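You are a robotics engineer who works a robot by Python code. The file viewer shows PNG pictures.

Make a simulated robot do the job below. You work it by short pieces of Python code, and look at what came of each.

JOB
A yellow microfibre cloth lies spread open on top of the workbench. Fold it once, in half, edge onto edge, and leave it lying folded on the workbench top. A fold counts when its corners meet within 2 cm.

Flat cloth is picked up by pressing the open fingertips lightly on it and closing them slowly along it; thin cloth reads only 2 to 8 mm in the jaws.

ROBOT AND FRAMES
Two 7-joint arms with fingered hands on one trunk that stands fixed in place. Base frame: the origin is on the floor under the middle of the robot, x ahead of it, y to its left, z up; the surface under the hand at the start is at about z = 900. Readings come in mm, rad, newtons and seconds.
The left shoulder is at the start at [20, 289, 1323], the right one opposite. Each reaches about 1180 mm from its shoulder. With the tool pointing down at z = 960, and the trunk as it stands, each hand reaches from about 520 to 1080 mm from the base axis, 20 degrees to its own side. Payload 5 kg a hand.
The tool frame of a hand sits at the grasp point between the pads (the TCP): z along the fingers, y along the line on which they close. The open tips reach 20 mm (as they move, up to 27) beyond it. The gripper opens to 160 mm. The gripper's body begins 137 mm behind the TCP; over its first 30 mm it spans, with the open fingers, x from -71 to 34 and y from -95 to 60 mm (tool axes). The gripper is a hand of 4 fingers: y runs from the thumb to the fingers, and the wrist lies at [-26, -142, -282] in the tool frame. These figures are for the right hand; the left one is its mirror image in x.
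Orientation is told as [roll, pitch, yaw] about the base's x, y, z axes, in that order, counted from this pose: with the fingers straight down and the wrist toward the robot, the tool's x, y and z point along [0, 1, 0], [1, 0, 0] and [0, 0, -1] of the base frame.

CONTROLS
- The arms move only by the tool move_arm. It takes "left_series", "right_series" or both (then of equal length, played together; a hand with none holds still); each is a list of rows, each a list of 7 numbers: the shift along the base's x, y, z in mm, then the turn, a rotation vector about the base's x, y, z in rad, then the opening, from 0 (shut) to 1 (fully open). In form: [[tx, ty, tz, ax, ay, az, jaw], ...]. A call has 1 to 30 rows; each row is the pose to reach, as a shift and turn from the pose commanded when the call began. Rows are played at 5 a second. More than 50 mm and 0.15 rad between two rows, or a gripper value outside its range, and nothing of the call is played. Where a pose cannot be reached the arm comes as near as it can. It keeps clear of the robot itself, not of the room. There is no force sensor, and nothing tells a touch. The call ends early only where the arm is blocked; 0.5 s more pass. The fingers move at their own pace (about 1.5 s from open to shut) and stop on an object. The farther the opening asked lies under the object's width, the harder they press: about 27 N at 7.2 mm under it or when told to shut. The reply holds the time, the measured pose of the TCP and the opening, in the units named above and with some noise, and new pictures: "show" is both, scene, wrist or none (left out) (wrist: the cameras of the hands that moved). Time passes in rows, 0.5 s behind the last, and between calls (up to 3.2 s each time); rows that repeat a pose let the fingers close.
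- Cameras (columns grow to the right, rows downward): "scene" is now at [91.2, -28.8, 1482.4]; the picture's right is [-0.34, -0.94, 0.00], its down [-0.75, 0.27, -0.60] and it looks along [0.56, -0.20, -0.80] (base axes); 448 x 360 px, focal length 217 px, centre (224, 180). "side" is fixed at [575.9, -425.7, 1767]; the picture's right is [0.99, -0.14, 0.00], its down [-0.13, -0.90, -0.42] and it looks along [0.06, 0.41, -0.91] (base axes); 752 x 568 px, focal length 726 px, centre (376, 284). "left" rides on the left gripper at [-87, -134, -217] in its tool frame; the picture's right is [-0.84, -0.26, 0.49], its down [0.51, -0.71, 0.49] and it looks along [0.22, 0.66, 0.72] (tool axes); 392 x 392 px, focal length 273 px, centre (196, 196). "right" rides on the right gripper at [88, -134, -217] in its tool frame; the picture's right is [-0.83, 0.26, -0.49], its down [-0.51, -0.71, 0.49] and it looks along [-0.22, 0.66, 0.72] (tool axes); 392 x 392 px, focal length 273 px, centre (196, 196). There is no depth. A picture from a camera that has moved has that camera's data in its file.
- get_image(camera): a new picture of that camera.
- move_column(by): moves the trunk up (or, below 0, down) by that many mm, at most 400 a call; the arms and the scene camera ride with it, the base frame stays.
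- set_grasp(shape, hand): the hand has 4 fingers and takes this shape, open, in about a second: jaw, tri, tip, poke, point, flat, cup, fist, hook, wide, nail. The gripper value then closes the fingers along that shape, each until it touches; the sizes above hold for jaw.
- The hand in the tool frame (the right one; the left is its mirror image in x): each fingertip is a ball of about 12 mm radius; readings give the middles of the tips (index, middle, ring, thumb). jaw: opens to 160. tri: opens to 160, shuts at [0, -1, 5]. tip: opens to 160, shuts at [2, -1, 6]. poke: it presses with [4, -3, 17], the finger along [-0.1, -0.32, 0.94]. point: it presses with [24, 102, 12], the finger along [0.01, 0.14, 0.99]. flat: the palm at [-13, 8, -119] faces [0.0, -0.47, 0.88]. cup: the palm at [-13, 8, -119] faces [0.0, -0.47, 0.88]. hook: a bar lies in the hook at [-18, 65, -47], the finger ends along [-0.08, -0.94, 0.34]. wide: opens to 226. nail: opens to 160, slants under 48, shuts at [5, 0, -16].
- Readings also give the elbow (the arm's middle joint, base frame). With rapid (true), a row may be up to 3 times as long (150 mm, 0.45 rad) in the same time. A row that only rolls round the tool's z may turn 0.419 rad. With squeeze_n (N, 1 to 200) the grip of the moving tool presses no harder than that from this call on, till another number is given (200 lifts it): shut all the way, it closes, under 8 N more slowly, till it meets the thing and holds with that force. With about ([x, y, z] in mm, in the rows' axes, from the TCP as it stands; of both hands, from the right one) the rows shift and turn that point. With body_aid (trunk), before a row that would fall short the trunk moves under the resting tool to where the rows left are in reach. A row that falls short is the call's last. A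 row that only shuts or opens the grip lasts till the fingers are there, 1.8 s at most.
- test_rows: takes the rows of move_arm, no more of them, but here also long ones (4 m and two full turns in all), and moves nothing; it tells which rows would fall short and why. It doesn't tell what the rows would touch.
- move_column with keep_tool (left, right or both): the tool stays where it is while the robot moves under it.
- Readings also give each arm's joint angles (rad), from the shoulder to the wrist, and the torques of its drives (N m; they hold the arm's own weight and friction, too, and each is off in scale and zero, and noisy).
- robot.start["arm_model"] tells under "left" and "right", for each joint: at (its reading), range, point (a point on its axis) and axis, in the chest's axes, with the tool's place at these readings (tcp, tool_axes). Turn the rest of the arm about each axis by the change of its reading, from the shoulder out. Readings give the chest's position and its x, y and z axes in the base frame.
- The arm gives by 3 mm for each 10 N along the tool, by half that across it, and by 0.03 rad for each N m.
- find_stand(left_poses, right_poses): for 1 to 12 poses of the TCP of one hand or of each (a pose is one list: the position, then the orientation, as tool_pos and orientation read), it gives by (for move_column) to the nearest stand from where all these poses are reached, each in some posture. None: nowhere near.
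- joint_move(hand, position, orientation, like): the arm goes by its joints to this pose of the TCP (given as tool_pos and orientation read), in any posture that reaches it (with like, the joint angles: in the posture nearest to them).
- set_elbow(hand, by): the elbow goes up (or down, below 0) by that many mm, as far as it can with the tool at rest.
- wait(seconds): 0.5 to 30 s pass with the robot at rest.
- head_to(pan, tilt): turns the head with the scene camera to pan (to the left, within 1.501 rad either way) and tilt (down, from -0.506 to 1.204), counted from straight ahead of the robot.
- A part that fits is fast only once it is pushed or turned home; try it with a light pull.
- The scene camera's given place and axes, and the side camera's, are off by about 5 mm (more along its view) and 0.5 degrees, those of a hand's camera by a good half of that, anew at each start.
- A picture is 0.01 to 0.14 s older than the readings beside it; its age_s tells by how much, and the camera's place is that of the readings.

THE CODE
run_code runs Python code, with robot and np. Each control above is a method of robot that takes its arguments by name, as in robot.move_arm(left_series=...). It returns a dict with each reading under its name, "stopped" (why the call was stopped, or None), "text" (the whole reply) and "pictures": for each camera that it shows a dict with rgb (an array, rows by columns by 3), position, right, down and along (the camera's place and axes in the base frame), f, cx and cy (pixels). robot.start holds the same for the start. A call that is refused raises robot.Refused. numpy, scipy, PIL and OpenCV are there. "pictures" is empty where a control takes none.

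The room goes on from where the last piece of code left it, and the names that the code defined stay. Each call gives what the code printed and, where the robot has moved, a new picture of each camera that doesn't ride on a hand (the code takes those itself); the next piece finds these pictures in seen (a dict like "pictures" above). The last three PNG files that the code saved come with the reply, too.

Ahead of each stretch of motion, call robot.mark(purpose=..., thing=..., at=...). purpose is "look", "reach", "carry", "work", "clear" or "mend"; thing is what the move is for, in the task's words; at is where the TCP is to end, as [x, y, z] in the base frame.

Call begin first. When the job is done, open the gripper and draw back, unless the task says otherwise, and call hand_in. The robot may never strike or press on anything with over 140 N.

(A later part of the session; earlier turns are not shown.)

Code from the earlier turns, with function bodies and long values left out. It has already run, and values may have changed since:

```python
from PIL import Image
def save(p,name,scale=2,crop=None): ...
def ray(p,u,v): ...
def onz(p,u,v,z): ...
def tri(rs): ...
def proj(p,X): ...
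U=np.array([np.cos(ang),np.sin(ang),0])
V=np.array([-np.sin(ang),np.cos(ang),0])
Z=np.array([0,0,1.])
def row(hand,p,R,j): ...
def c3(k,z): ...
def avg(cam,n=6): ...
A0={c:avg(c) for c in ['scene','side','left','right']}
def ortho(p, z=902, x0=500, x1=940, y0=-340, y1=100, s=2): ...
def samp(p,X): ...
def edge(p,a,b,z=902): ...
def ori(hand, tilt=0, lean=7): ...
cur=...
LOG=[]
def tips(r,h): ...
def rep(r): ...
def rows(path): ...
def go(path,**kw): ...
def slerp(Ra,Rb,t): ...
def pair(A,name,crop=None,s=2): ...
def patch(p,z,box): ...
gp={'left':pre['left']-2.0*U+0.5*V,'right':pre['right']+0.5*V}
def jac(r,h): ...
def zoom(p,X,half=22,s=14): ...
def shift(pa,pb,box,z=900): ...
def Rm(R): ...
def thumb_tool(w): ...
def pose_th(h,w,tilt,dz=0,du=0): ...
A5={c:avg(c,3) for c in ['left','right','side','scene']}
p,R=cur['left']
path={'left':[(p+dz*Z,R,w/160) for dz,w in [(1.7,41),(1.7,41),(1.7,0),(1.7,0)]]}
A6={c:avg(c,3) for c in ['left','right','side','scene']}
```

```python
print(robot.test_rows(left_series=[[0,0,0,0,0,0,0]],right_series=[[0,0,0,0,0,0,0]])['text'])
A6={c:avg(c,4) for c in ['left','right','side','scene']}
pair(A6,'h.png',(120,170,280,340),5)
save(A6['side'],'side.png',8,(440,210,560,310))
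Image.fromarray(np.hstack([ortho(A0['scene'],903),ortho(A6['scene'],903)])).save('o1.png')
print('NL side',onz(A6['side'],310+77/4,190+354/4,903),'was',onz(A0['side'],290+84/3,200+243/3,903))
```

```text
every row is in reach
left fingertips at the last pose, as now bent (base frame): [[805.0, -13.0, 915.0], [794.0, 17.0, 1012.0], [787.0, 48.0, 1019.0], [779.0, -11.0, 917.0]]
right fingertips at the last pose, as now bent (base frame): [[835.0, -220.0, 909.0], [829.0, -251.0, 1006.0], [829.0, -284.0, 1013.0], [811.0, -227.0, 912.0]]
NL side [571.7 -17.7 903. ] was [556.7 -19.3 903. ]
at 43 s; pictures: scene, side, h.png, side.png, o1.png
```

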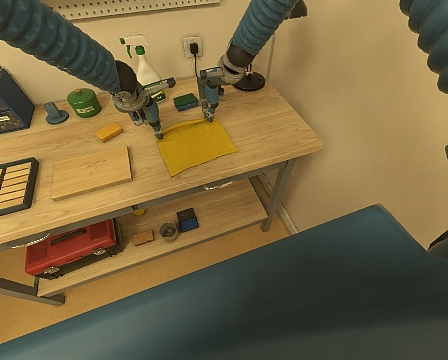

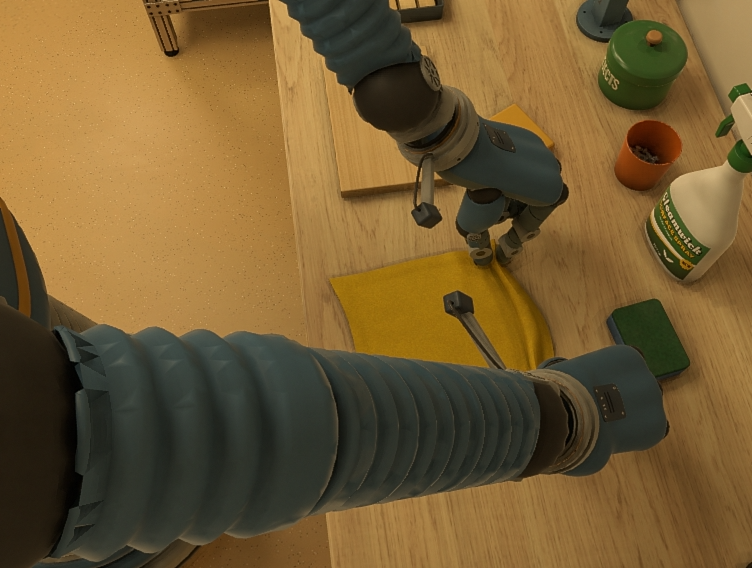

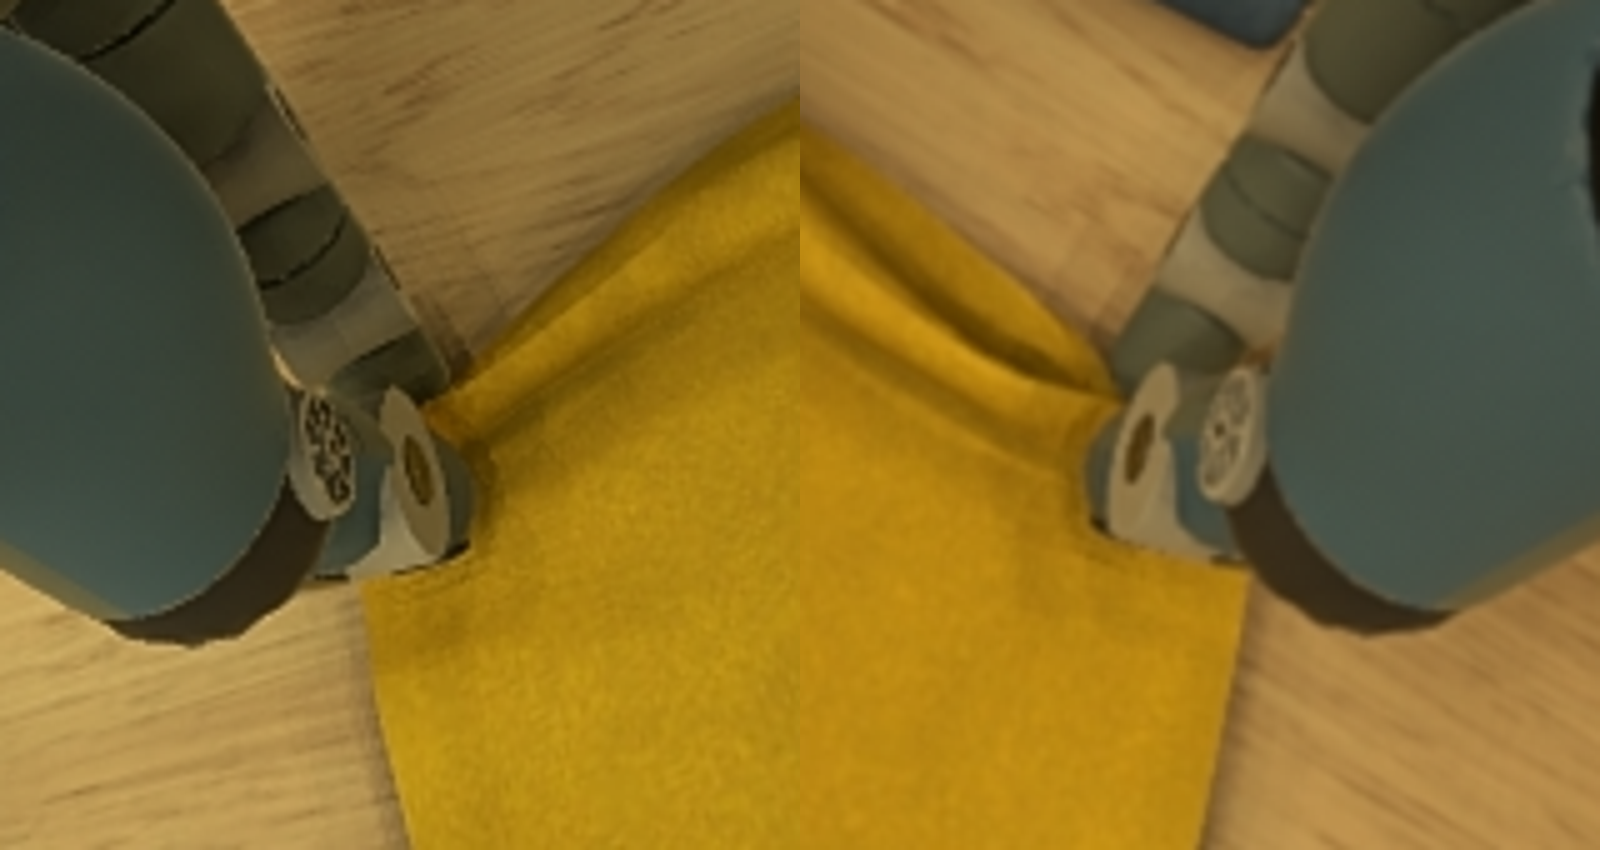

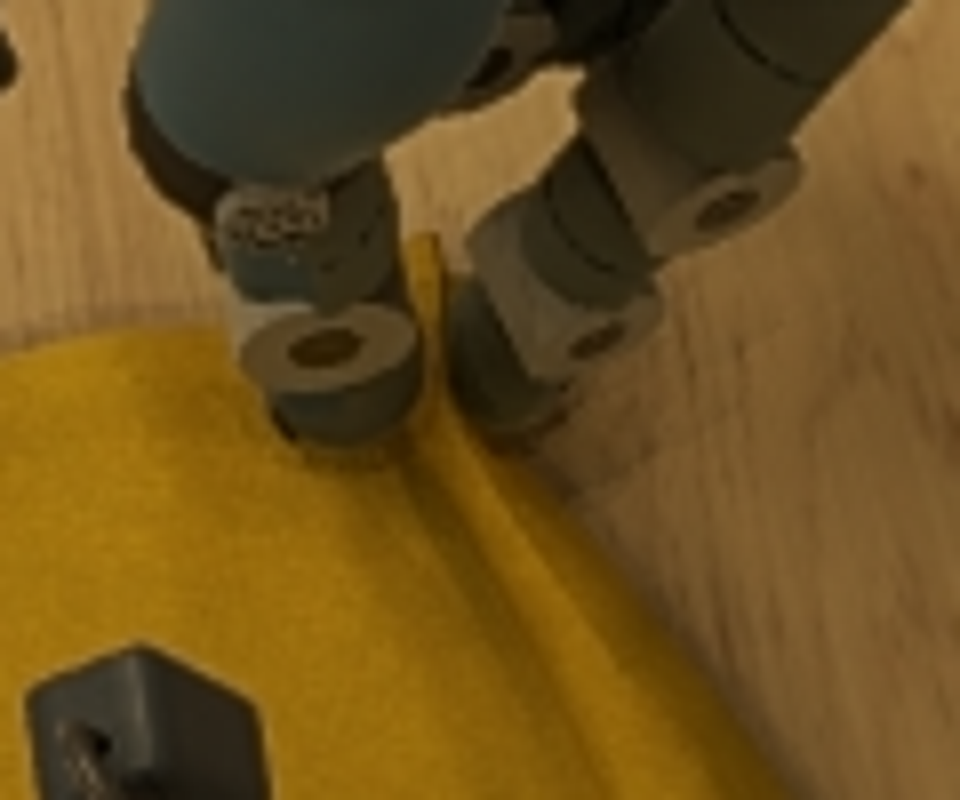

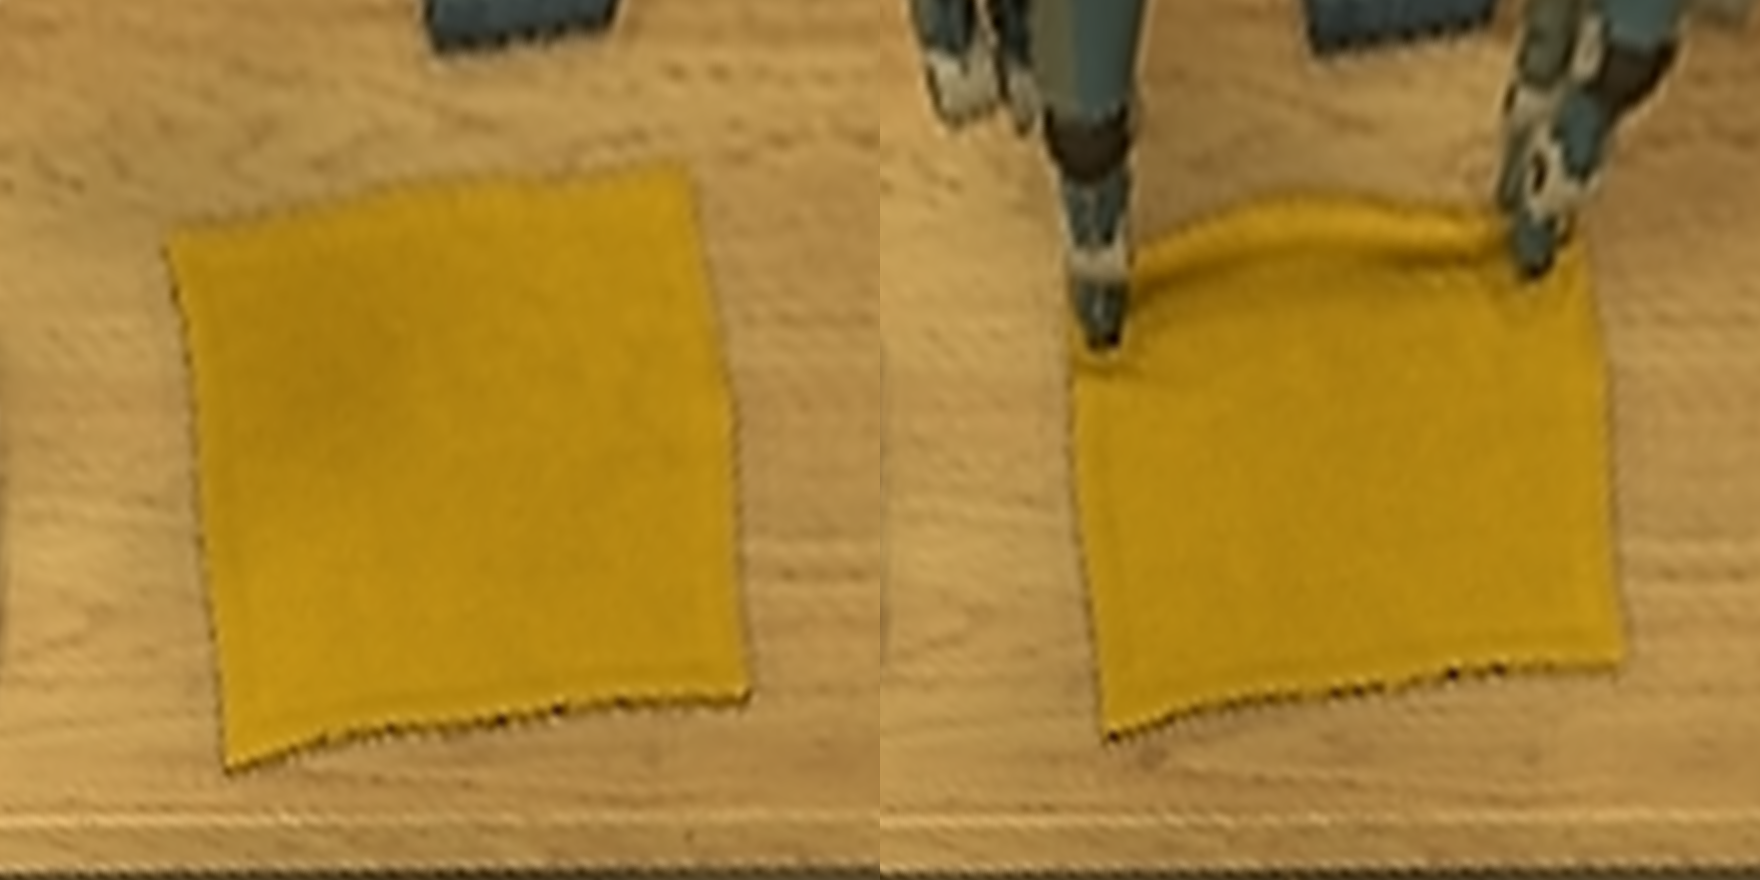

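```python
PT=np.array([0,-1,6.])
NL=np.array([577,-11.5,903]);NR=np.array([610,-273.5,903]);NC={'left':NL,'right':NR}
B={'left':-24.,'right':25.}
for h,pp in [('left',np.array([792,-12,915])),('right',np.array([823.8,-223,916]))]:
    print(h,(pp-NC[h])@U,(pp-NC[h])@V)
    B[h]=(pp-NC[h])@V
def pose_p(h,u,hh,tilt,w=0,db=0,lean=7):
    R=ori(h,tilt,lean); return (NC[h]+u*U+(B[h]+db)*V+hh*Z-Rm(R)@PT,R,w/160)
du={'left':3.,'right':4.}
robot.mark(purpose='work',thing='fold the yellow cloth, far edge onto near edge',at=[float(v) for v in pose_p('right',54,26,40)[0]])
path={h:[pose_p(h,u+du[h],hh,t) for u,hh,t in [(213,15,-3),(210,22,-3),(205,31,-2),(198,41,-1),(190,50,1)]] for h in gp}
r=go(path)
A7={c:avg(c,3) for c in ['left','right','side','scene']}
pair(A7,'h2.png')
save(A7['side'],'side.png',4,(310,190,600,400))
save(A7['scene'],'scene.png',7,(130,80,270,190))
```

```text
left 213.47335428222485 -25.58079380112587
right 218.2317570948446 25.210914209856124
t 45.1 stopped None
left pos [772.1, -13.4, 962.4] err [-0.4  0.2  3.4] ori [-0.116, -0.014, 0.116] w 0.0
   tips tool [[-4.4, 8.9, 7.1], [15.0, -5.1, -91.9], [44.9, -6.5, -102.8], [-0.5, -17.6, 5.9]] 
   index [781.6 -17.5 956. ] thumb [754.8 -16.6 956.4] elbow [389.2, 190.5, 1556.8] 
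   tq [47.86, 7.41, 3.98, -16.01, -1.16, 1.08, 0.18]
right pos [798.5, -226.6, 961.2] err [-2.2 -0.2  2.2] ori [0.124, -0.014, 0.113] w 0.0
   tips tool [[3.8, 11.8, 6.7], [-14.8, -3.0, -93.0], [-45.8, -7.0, -103.3], [-0.4, -12.2, 4.9]] 
   index [ 809.8 -220.7  955.2] thumb [ 786.4 -227.8  956.1] elbow [393.8, -379.7, 1555.9] 
   tq [39.2, -2.33, 6.45, -21.03, -0.11, 3.07, 0.11]
at 47 s; pictures: scene, side, h2.png, side.png, scene.png
```

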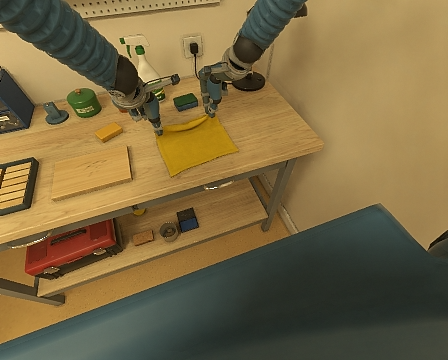

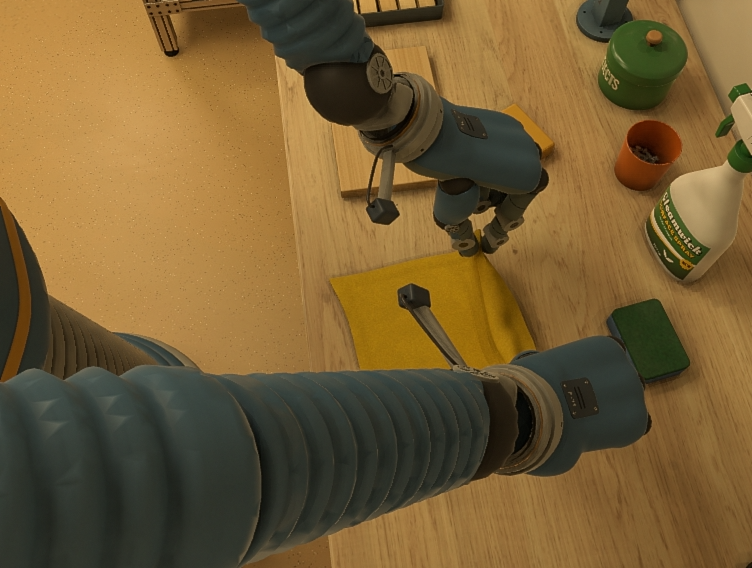

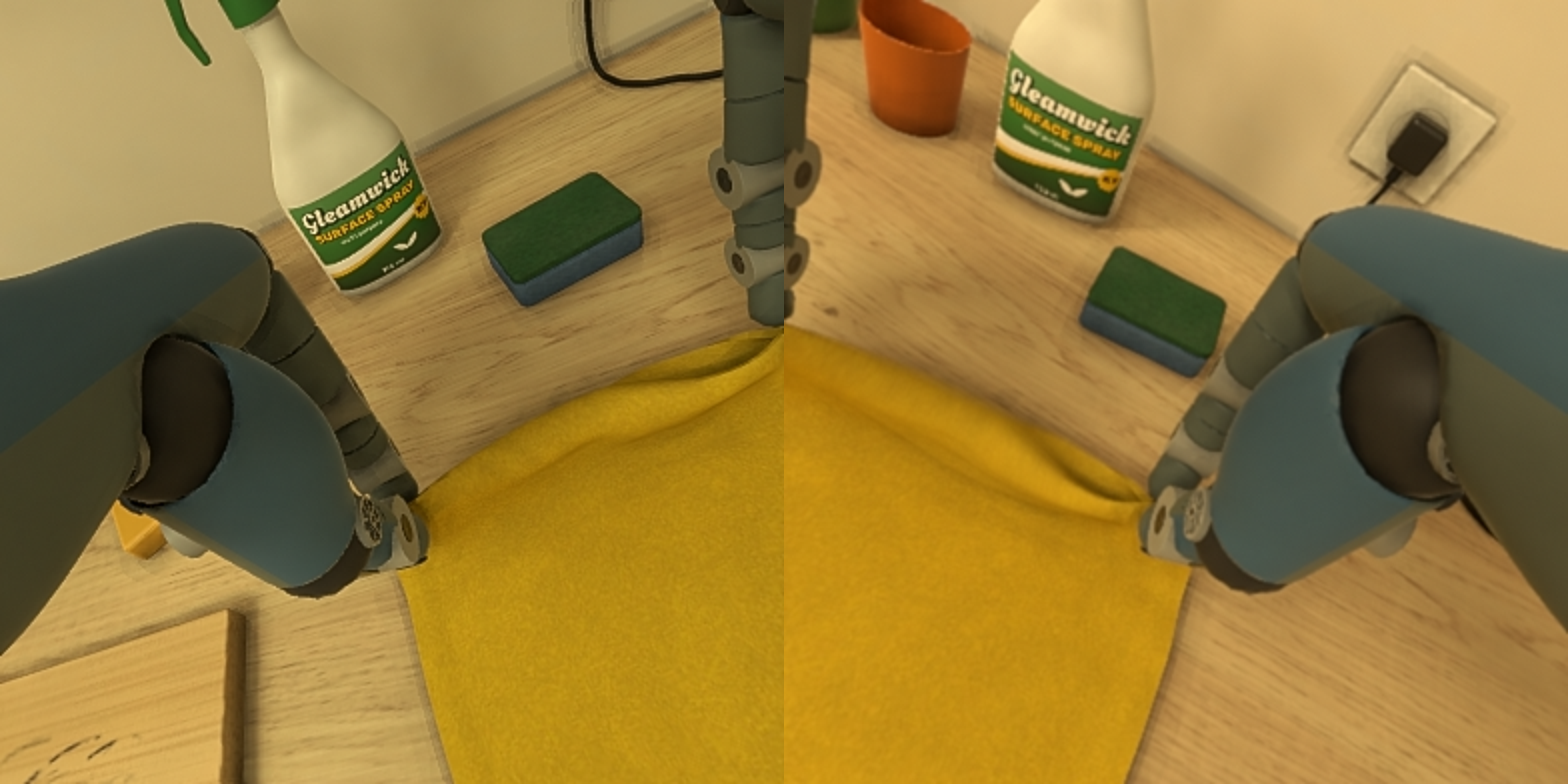

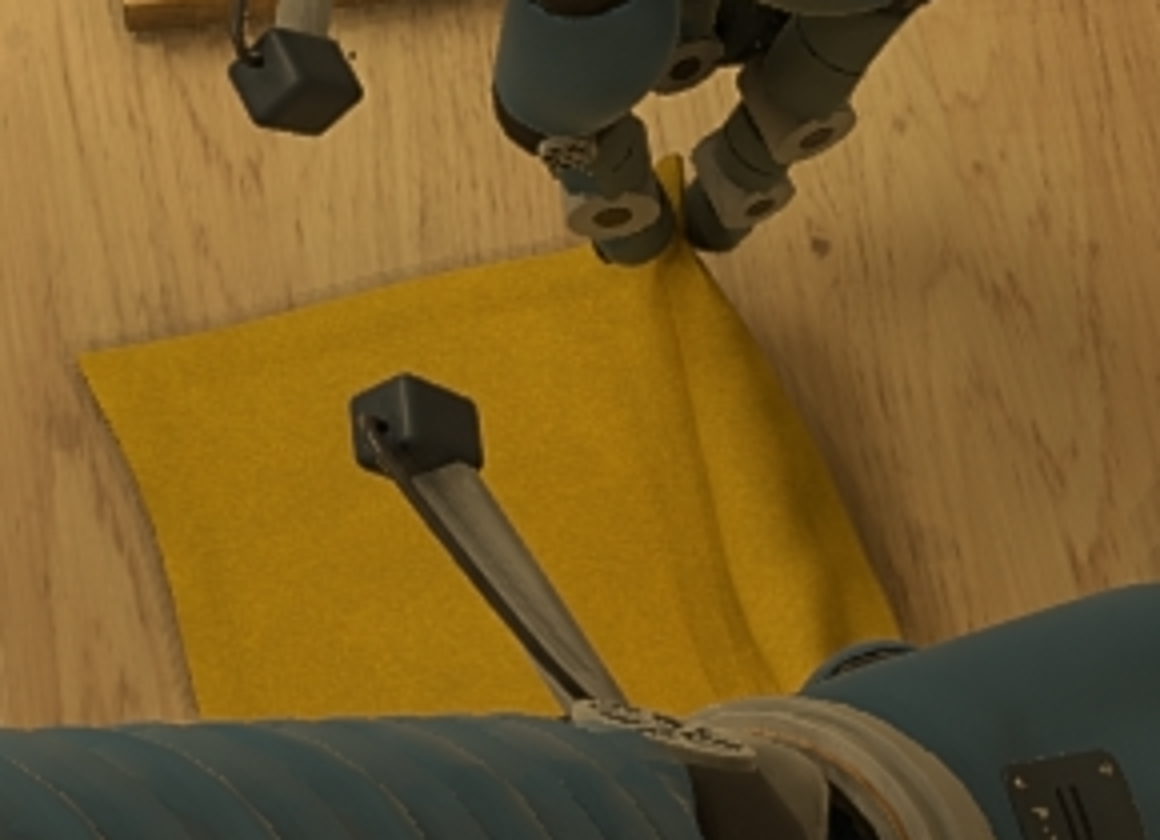

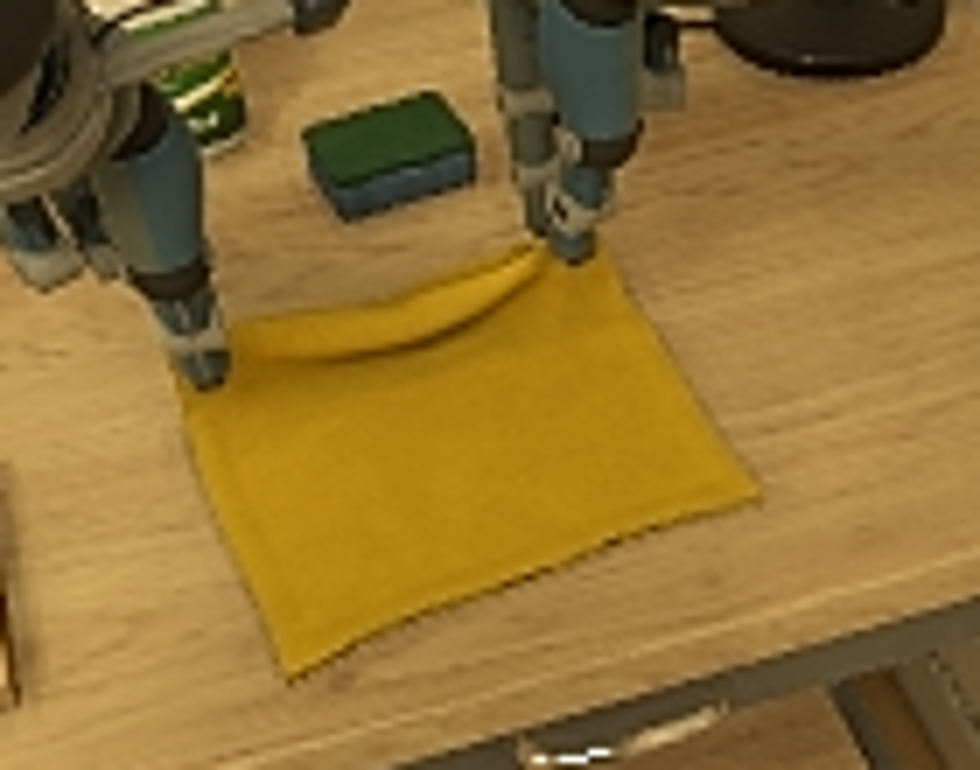

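```python
arc=[(180,60,4),(167,71,8),(152,80,12),(136,85,16),(120,84,20),(105,77,24),(92,68,28),(80,58,31)]
rest=[(68,46,34),(58,34,37),(52,26,40)]
full={h:[pose_p(h,u+du[h],hh,t) for u,hh,t in arc+rest] for h in gp}
t=robot.test_rows(**rows(full))['text'];print(t)
if t.startswith('every'):
    r=go({h:full[h][:len(arc)] for h in gp})
    A8={c:avg(c,3) for c in ['left','right','side','scene']}
    pair(A8,'h2.png')
    save(A8['side'],'side.png',4,(290,200,560,500))
    save(A8['scene'],'scene.png',7,(130,90,270,200))
```

```text
every row is in reach
left fingertips at the last pose, as now bent (base frame): [[643.0, -33.0, 938.0], [568.0, -11.0, 1003.0], [558.0, 19.0, 1007.0], [622.0, -32.0, 922.0]]
right fingertips at the last pose, as now bent (base frame): [[671.0, -236.0, 939.0], [601.0, -275.0, 1003.0], [598.0, -308.0, 1006.0], [652.0, -242.0, 924.0]]
t 53.2 stopped None
left pos [659.7, -26.4, 969.6] err [-0.4  0.4  3. ] ori [-0.119, -0.537, 0.117] w 0.0
   tips tool [[-3.8, 10.0, 8.2], [15.0, -5.1, -91.9], [44.9, -6.5, -102.8], [-0.3, -16.6, 6.1]] 
   index [672.7 -29.7 968.1] thumb [648.7 -28.7 955.9] elbow [413.6, 188.7, 1509.6] 
   tq [40.93, 6.45, 8.86, -5.88, -2.29, 4.69, 0.32]
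right pos [686.7, -238.8, 967.6] err [-1.7  0.8  1. ] ori [0.124, -0.537, 0.117] w 0.0
   tips tool [[4.6, 12.7, 8.6], [-14.8, -3.0, -93.0], [-45.8, -7.0, -103.3], [-1.0, -11.3, 4.3]] 
   index [ 700.9 -231.5  967.3] thumb [ 679.3 -240.1  958. ] elbow [331.6, -586.5, 1446.8] 
   tq [29.7, -8.61, 15.14, -1.19, -4.24, 4.72, 0.12]
at 55 s; pictures: scene, side, h2.png, side.png, scene.png
```

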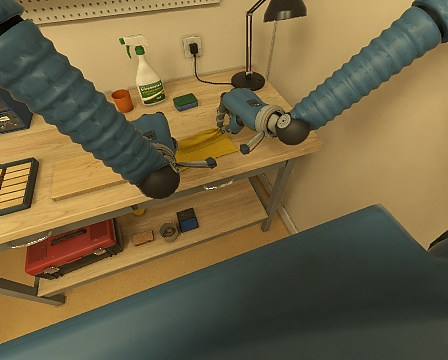

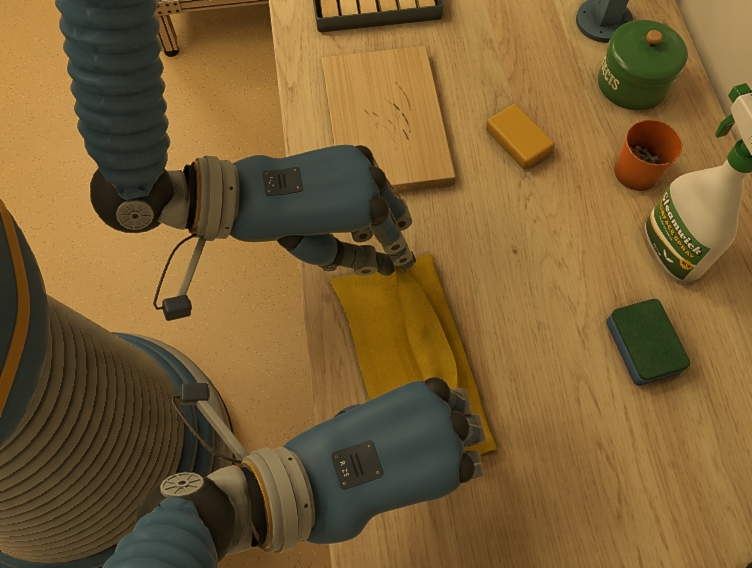

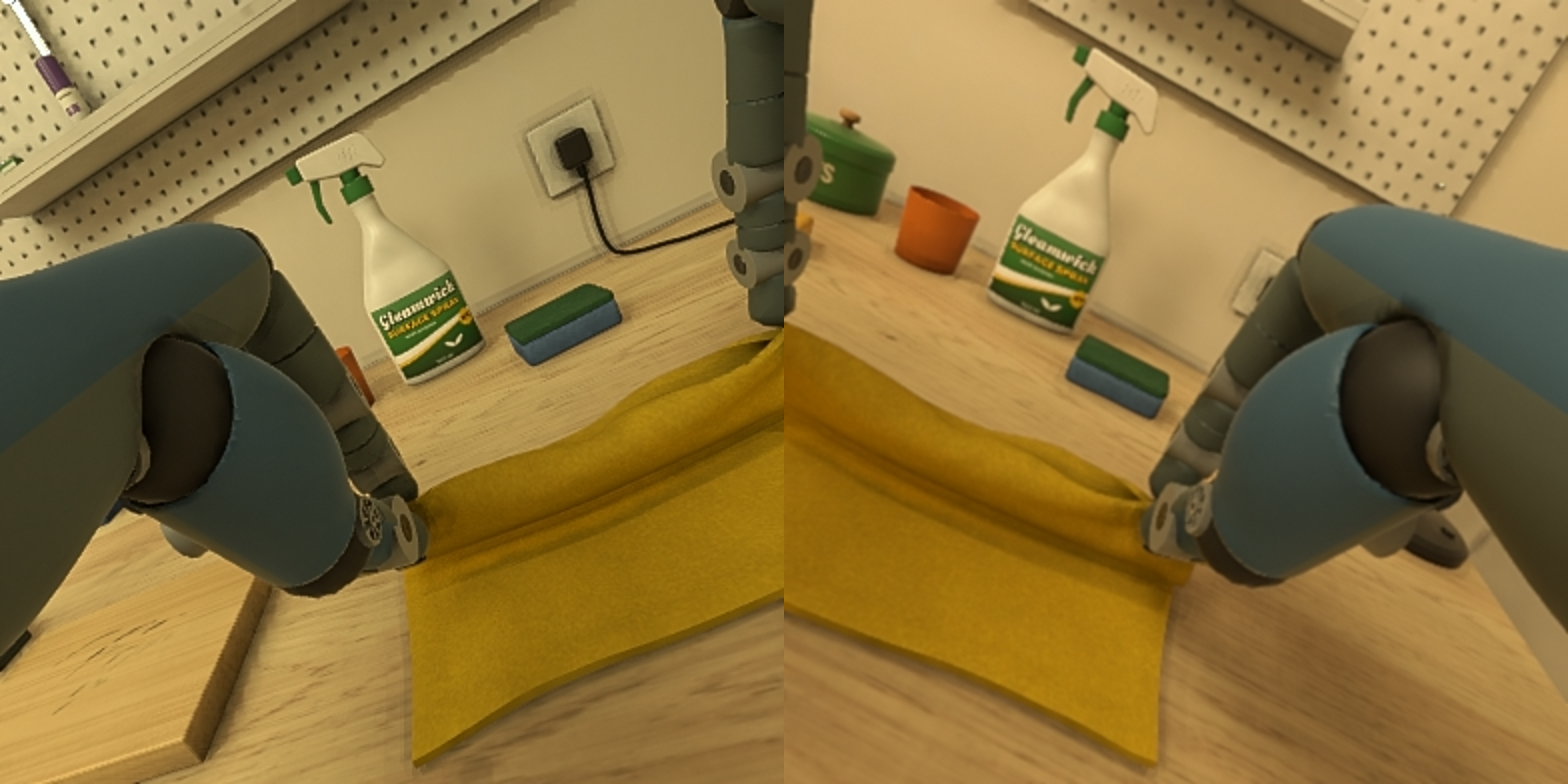

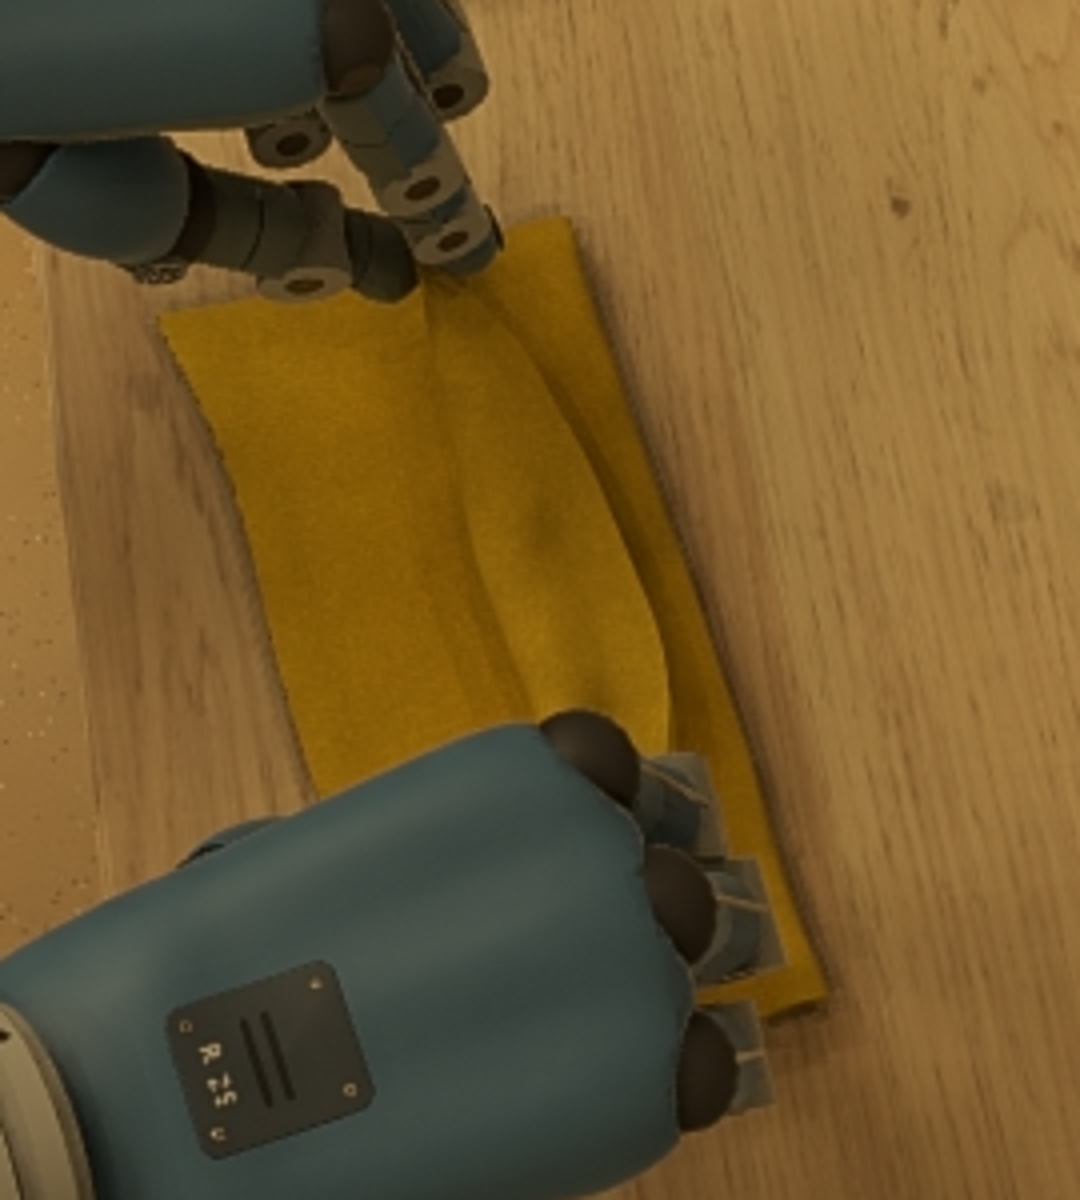

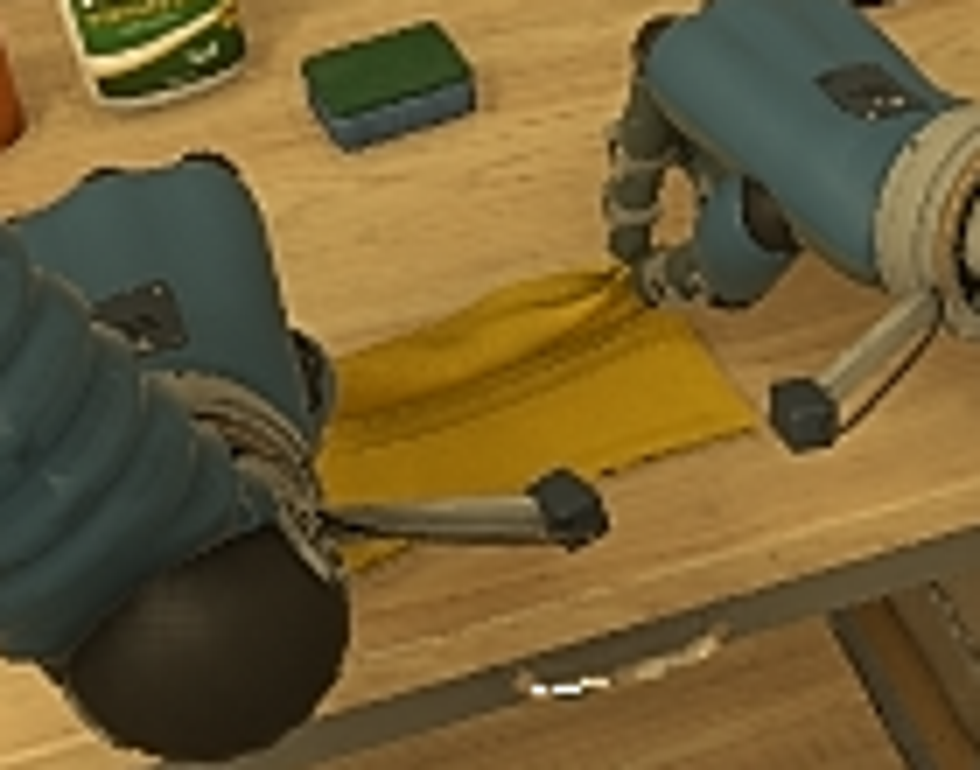

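```python
save(A0['scene'],'scene.png',6,(230,50,400,260))
def uv(X,h): return np.array([(X-NC[h])@U,(X-NC[h])@V,X[2]-903])
sc=np.array([5,7.5,0])
print('fold L',uv(onz(A8['side'],432.5,254.3,908)+sc,'left'),'fold R',uv(onz(A8['side'],497,448.8,908)+sc,'right'))
print('NL left cam',onz(A8['left'],414/2,760/2,904),'side',onz(A8['side'],290+159/4,200+317/4,904)+sc)
print('NR right cam',onz(A8['right'],(1157-784)/2,761/2,904),'scene',onz(A8['scene'],130+757/7,90+427/7,904))
print('bench right corner',onz(A0['scene'],324,145,900),onz(A0['right'],503/2,735/2,900))
print('wall corner at bench top',onz(A0['scene'],220+205/6,385/6,900))
pair(A8,'h.png',(0,140,392,392),2)
a=Image.fromarray(A8['left']['rgb'].astype(np.uint8)).crop((190,140,392,320)).resize((909,810),Image.BICUBIC)
b=Image.fromarray(A8['right']['rgb'].astype(np.uint8)).crop((0,140,202,320)).resize((909,810),Image.BICUBIC)
Image.fromarray(np.hstack([a,b])).save('h.png')
```

```text
fold L [140.1  -1.5   5. ] fold R [137.9  -3.1   5. ]
NL left cam [580.3 -11.1 904. ] side [577.3 -11.9 904. ]
NR right cam [ 615.9 -272.4  904. ] scene [ 606.4 -269.7  904. ]
bench right corner [ 528.9 -591.1  900. ] [ 539.4 -595.9  900. ]
wall corner at bench top [1203.3 -607.1  900. ]
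at 55 s; pictures: scene.png, h.png
```

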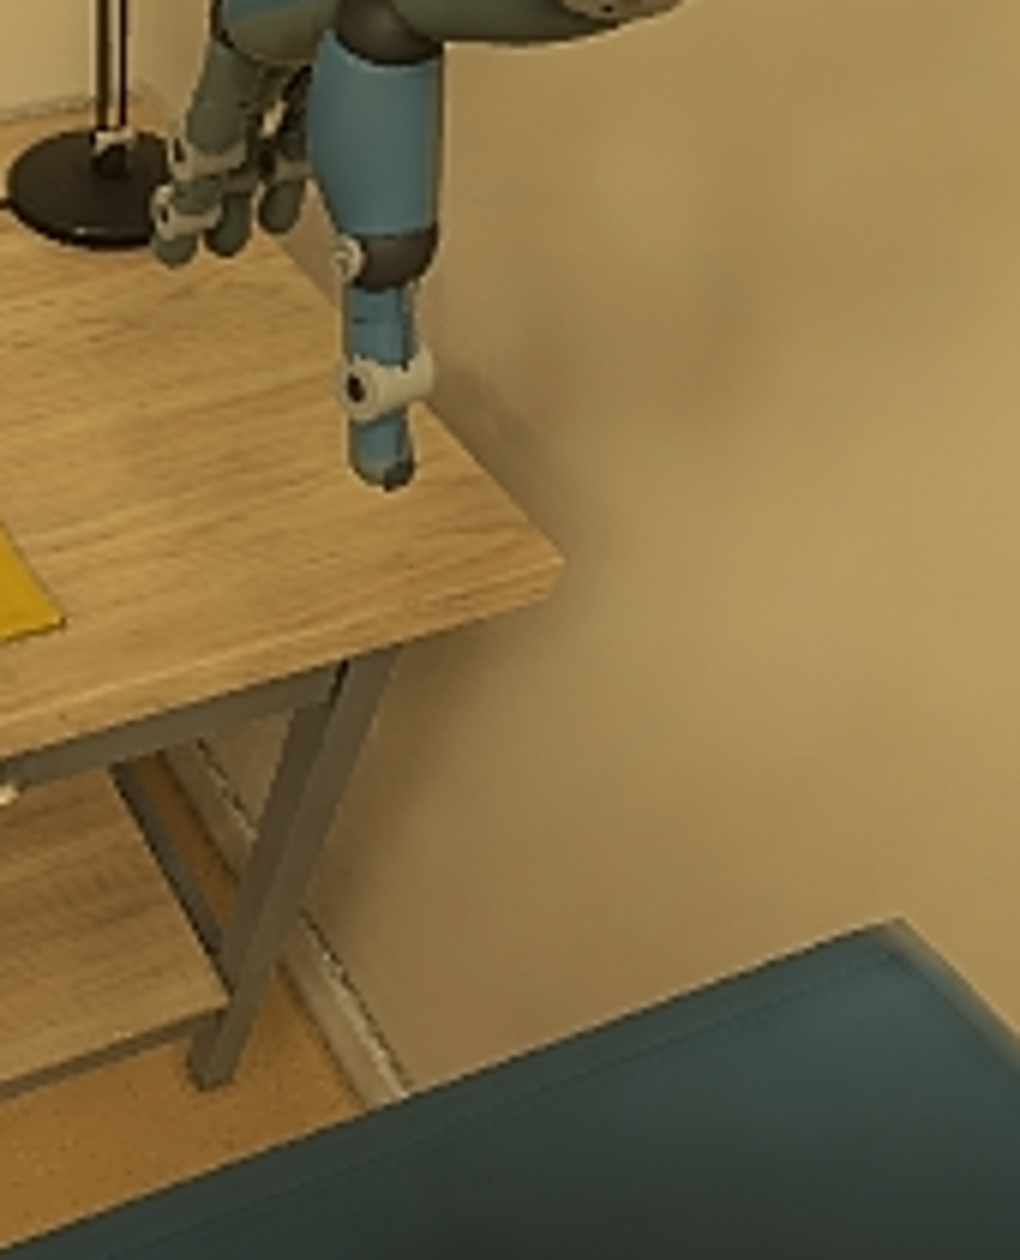

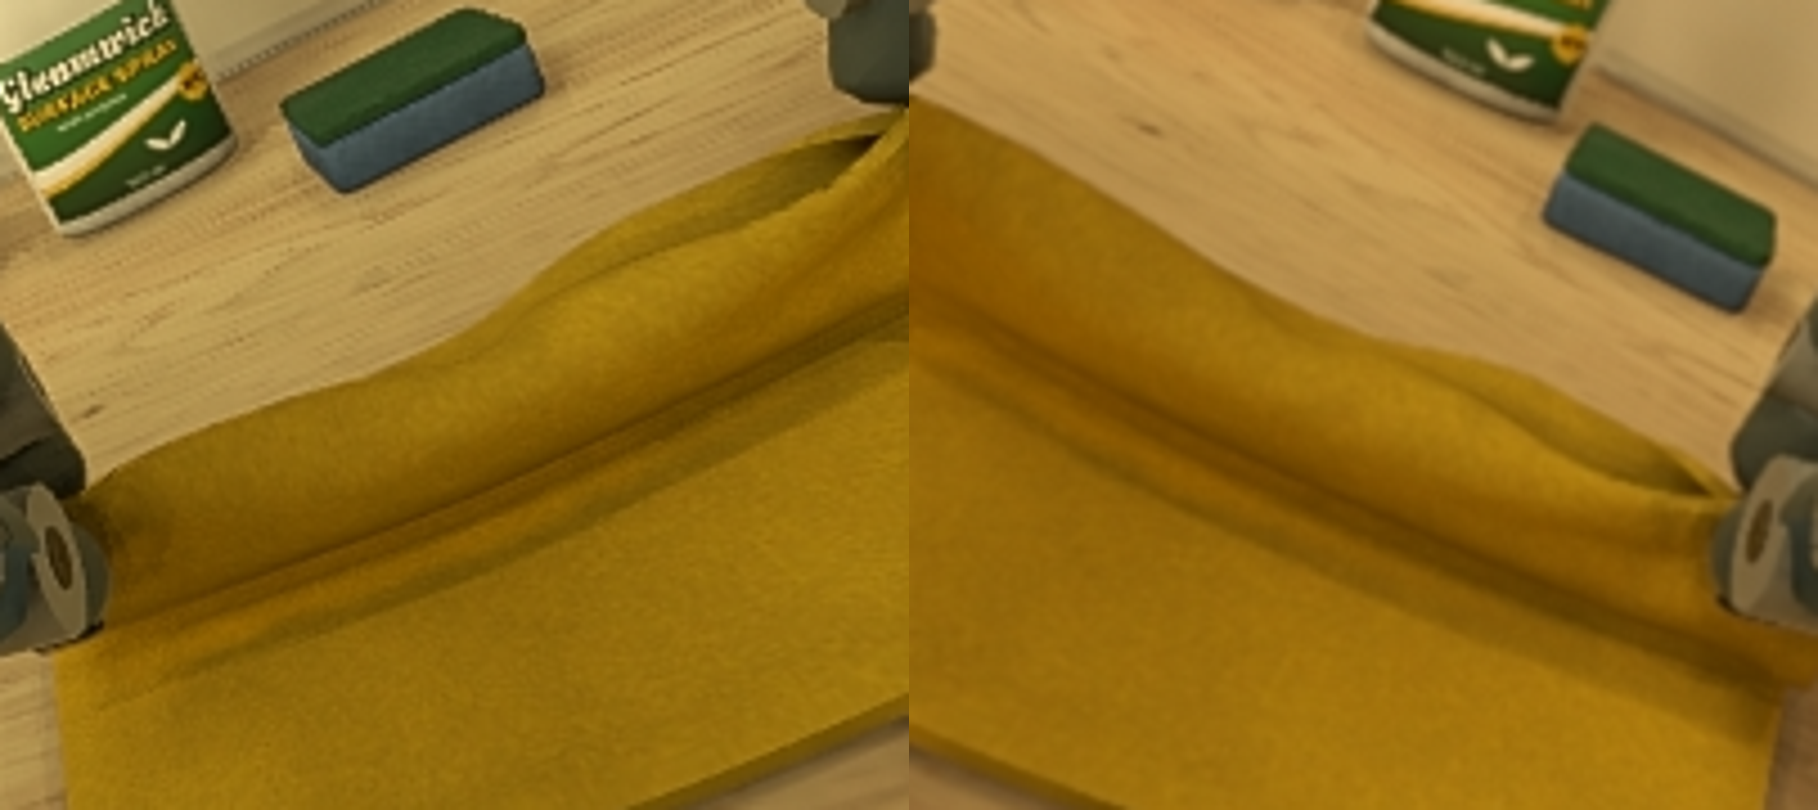

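```python
for px in [(365,1108),(290,975),(160,755)]:
    print('skirting foot',onz(A0['scene'],230+px[0]/6,50+px[1]/6,0))
for px in [(410,1092),(305,920),(205,745)]:
    print('skirting top',[onz(A0['scene'],230+px[0]/6,50+px[1]/6,z) for z in (70,100)])
print('right cam foot',onz(A0['right'],256/2,780/2,0),onz(A0['right'],283/2,706/2,0))
for r_ in LOG[-3:]:
    print(r_['right_joint angles'],r_['right_joint torques'],r_['right_elbow'],r_['left_joint angles'])
print(LOG[-1]['text'])
p=A8['scene']; el=np.array(LOG[-1]['right_elbow']); print('elbow px',proj(p,el))
save(A8['scene'],'scene.png',5,(270,0,448,200))
# flap edge's farthest point and ridge, side + left cameras
e_side=(290+668/4,200+680/4)
for z in [935,945,955,965,975]:
    X=onz(A8['side'],*e_side,z)+sc; print(z,uv(X,'left'),(proj(A8['left'],X)-[190,140])*4.5,(proj(A8['right'],X)-[0,140])*4.5+[909,0])
```

```text
skirting foot [ 511.  -689.7    0. ]
skirting foot [ 700.4 -690.9    0. ]
skirting foot [1081.  -685.1    0. ]
skirting top [array([ 490.6, -717. ,   70. ]), array([ 482.2, -702.4,  100. ])]
skirting top [array([ 734.2, -714.4,   70. ]), array([ 720.6, -699.8,  100. ])]
skirting top [array([1029.2, -720.1,   70. ]), array([1009.3, -705.4,  100. ])]
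right cam foot [ 513.1 -681.1    0. ] [ 652.8 -681.9    0. ]
[2.1, 0.14, 0.141, 1.47, 0.436, -0.072, -0.606] [36.09, -0.8, 2.03, -18.79, 0.0, 2.75, -0.28] [419.4, -347.3, 1516.3] [2.073, -0.145, 0.412, 1.443, 1.588, 0.391, -1.323]
[2.211, 0.216, 0.194, 1.651, 0.4, 0.068, -0.632] [39.2, -2.33, 6.45, -21.03, -0.11, 3.07, 0.11] [393.8, -379.7, 1555.9] [2.206, -0.19, 0.398, 1.602, 1.375, 0.391, -1.025]
[2.046, 0.756, 0.429, 2.217, -0.269, 1.002, -0.695] [29.7, -8.61, 15.14, -1.19, -4.24, 4.72, 0.12] [331.6, -586.5, 1446.8] [2.075, -0.188, 0.609, 2.08, 0.59, 1.388, -0.302]
clock: 53.2
left_tool_pos: [659.7, -26.4, 969.6]
left_orientation: [-0.119, -0.537, 0.117]
left_width: 0.0
left_shape: tip
left_fingertips: [[-3.8, 10.0, 8.2], [15.0, -5.1, -91.9], [44.9, -6.5, -102.8], [-0.3, -16.6, 6.1]]
left_joint angles: [2.075, -0.188, 0.609, 2.08, 0.59, 1.388, -0.302]
left_joint torques: [40.93, 6.45, 8.86, -5.88, -2.29, 4.69, 0.32]
left_elbow: [413.6, 188.7, 1509.6]
right_tool_pos: [686.7, -238.8, 967.6]
right_orientation: [0.124, -0.537, 0.117]
right_width: 0.0
right_shape: tip
right_fingertips: [[4.6, 12.7, 8.6], [-14.8, -3.0, -93.0], [-45.8, -7.0, -103.3], [-1.0, -11.3, 4.3]]
right_joint angles: [2.046, 0.756, 0.429, 2.217, -0.269, 1.002, -0.695]
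right_joint torques: [29.7, -8.61, 15.14, -1.19, -4.24, 4.72, 0.12]
right_elbow: [331.6, -586.5, 1446.8]
left joints allow a turn about the tool's z of: [1.745, -4.712]
right joints allow a turn about the tool's z of: [5.236, -0.873]
trunk travel left (down, up): [-325.0, 365.0]
chest position: [8.8, -3.1, 1321.0]
chest axes: [[1.0, 0.0, -0.0072], [0.0, 1.0, 0.0027], [0.0072, -0.0027, 1.0]]
head pan, tilt: [-0.344, 0.922]
elbow px [573.6 -64.7]
935 [ 118.3 -170.2   32. ] [624.9 277.4] [1490.3  427.2]
945 [ 116.3 -173.    42. ] [626.9 239.6] [1515.1  402.9]
955 [ 114.4 -175.8   52. ] [629.  200.4] [1540.6  377.9]
965 [ 112.4 -178.6   62. ] [631.1 159.7] [1567.  352.]
975 [ 110.5 -181.5   72. ] [633.4 117.4] [1594.2  325.3]
at 55 s; pictures: scene.png
```

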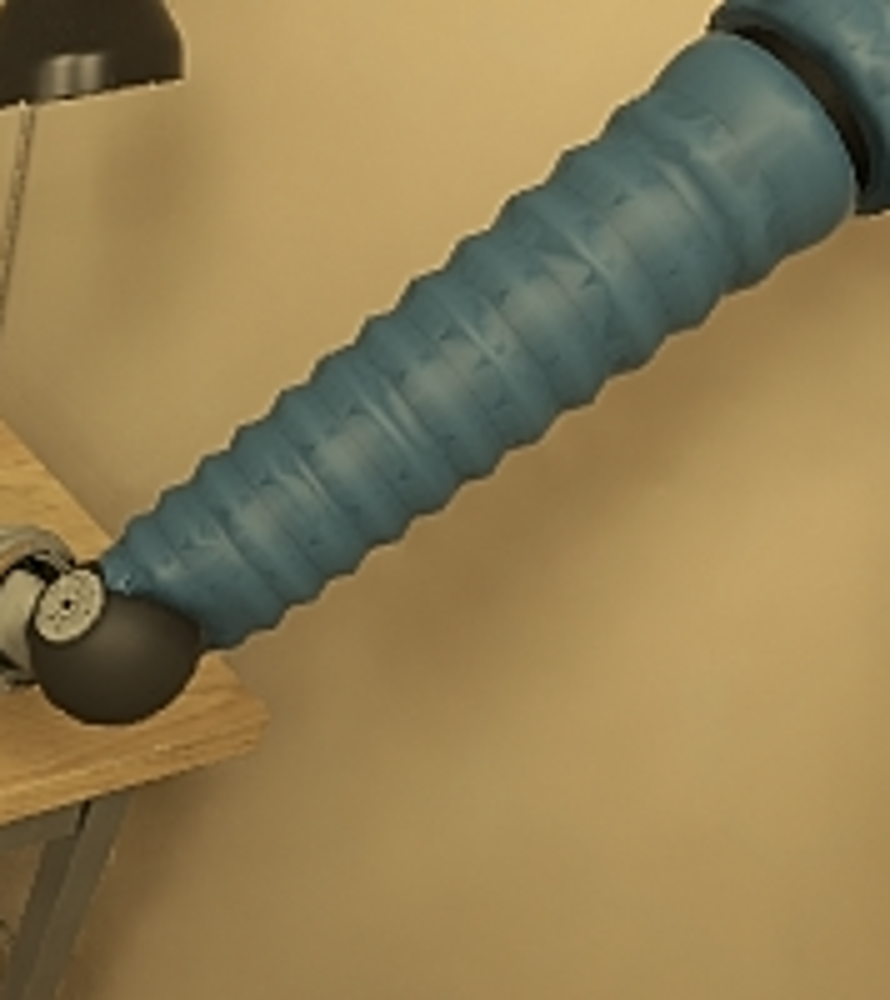

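```python
DB={'left':3.,'right':-3.}
du={'left':2.,'right':3.}
robot.mark(purpose='work',thing='fold the yellow cloth, far edge onto near edge',at=[float(v) for v in pose_p('right',52,23,3,db=-3)[0]])
seg=[(76,53,25,.3),(70,46,19,.6),(64,39,13,1)]
path={h:[pose_p(h,u+du[h],hh,t,db=DB[h]*k) for u,hh,t,k in seg] for h in gp}
r=go(path)
A9={c:avg(c,3) for c in ['left','right','side','scene']}
def hands(A,name,y0=140,y1=392):
    a=Image.fromarray(A['left']['rgb'].astype(np.uint8)).crop((150,y0,392,y1)).resize((847,int((y1-y0)*3.5)),Image.BICUBIC)
    b=Image.fromarray(A['right']['rgb'].astype(np.uint8)).crop((0,y0,242,y1)).resize((847,int((y1-y0)*3.5)),Image.BICUBIC)
    Image.fromarray(np.hstack([a,b])).save(name)
hands(A9,'h.png')
save(A9['side'],'side.png',4,(290,200,560,500))
```

```text
t 56.1 stopped None
left pos [644.3, -27.0, 950.8] err [-0.4 -1.5  2.8] ori [-0.12, -0.227, 0.114] w 0.0
   tips tool [[-5.1, 9.1, 6.9], [15.0, -5.1, -91.9], [44.9, -6.5, -102.8], [0.1, -17.1, 5.3]] 
   index [655.2 -31.7 946.8] thumb [629.  -29.3 941.8] elbow [408.5, 240.3, 1542.0] 
   tq [41.91, 6.8, 9.68, -6.42, -2.43, 3.3, 0.15]
right pos [671.0, -242.8, 949.9] err [-2.7  1.6  1.9] ori [0.124, -0.225, 0.113] w 0.0
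   tips tool [[8.3, 7.9, 6.0], [-14.8, -3.0, -93.0], [-45.8, -7.0, -103.3], [-3.8, -6.3, 3.3]] 
   index [ 678.7 -232.9  946.9] thumb [ 666.1 -246.7  944.8] elbow [335.7, -538.3, 1524.0] 
   tq [31.58, -8.03, 12.61, -7.25, -2.66, 3.46, -0.1]
at 58 s; pictures: scene, side, h.png, side.png
```

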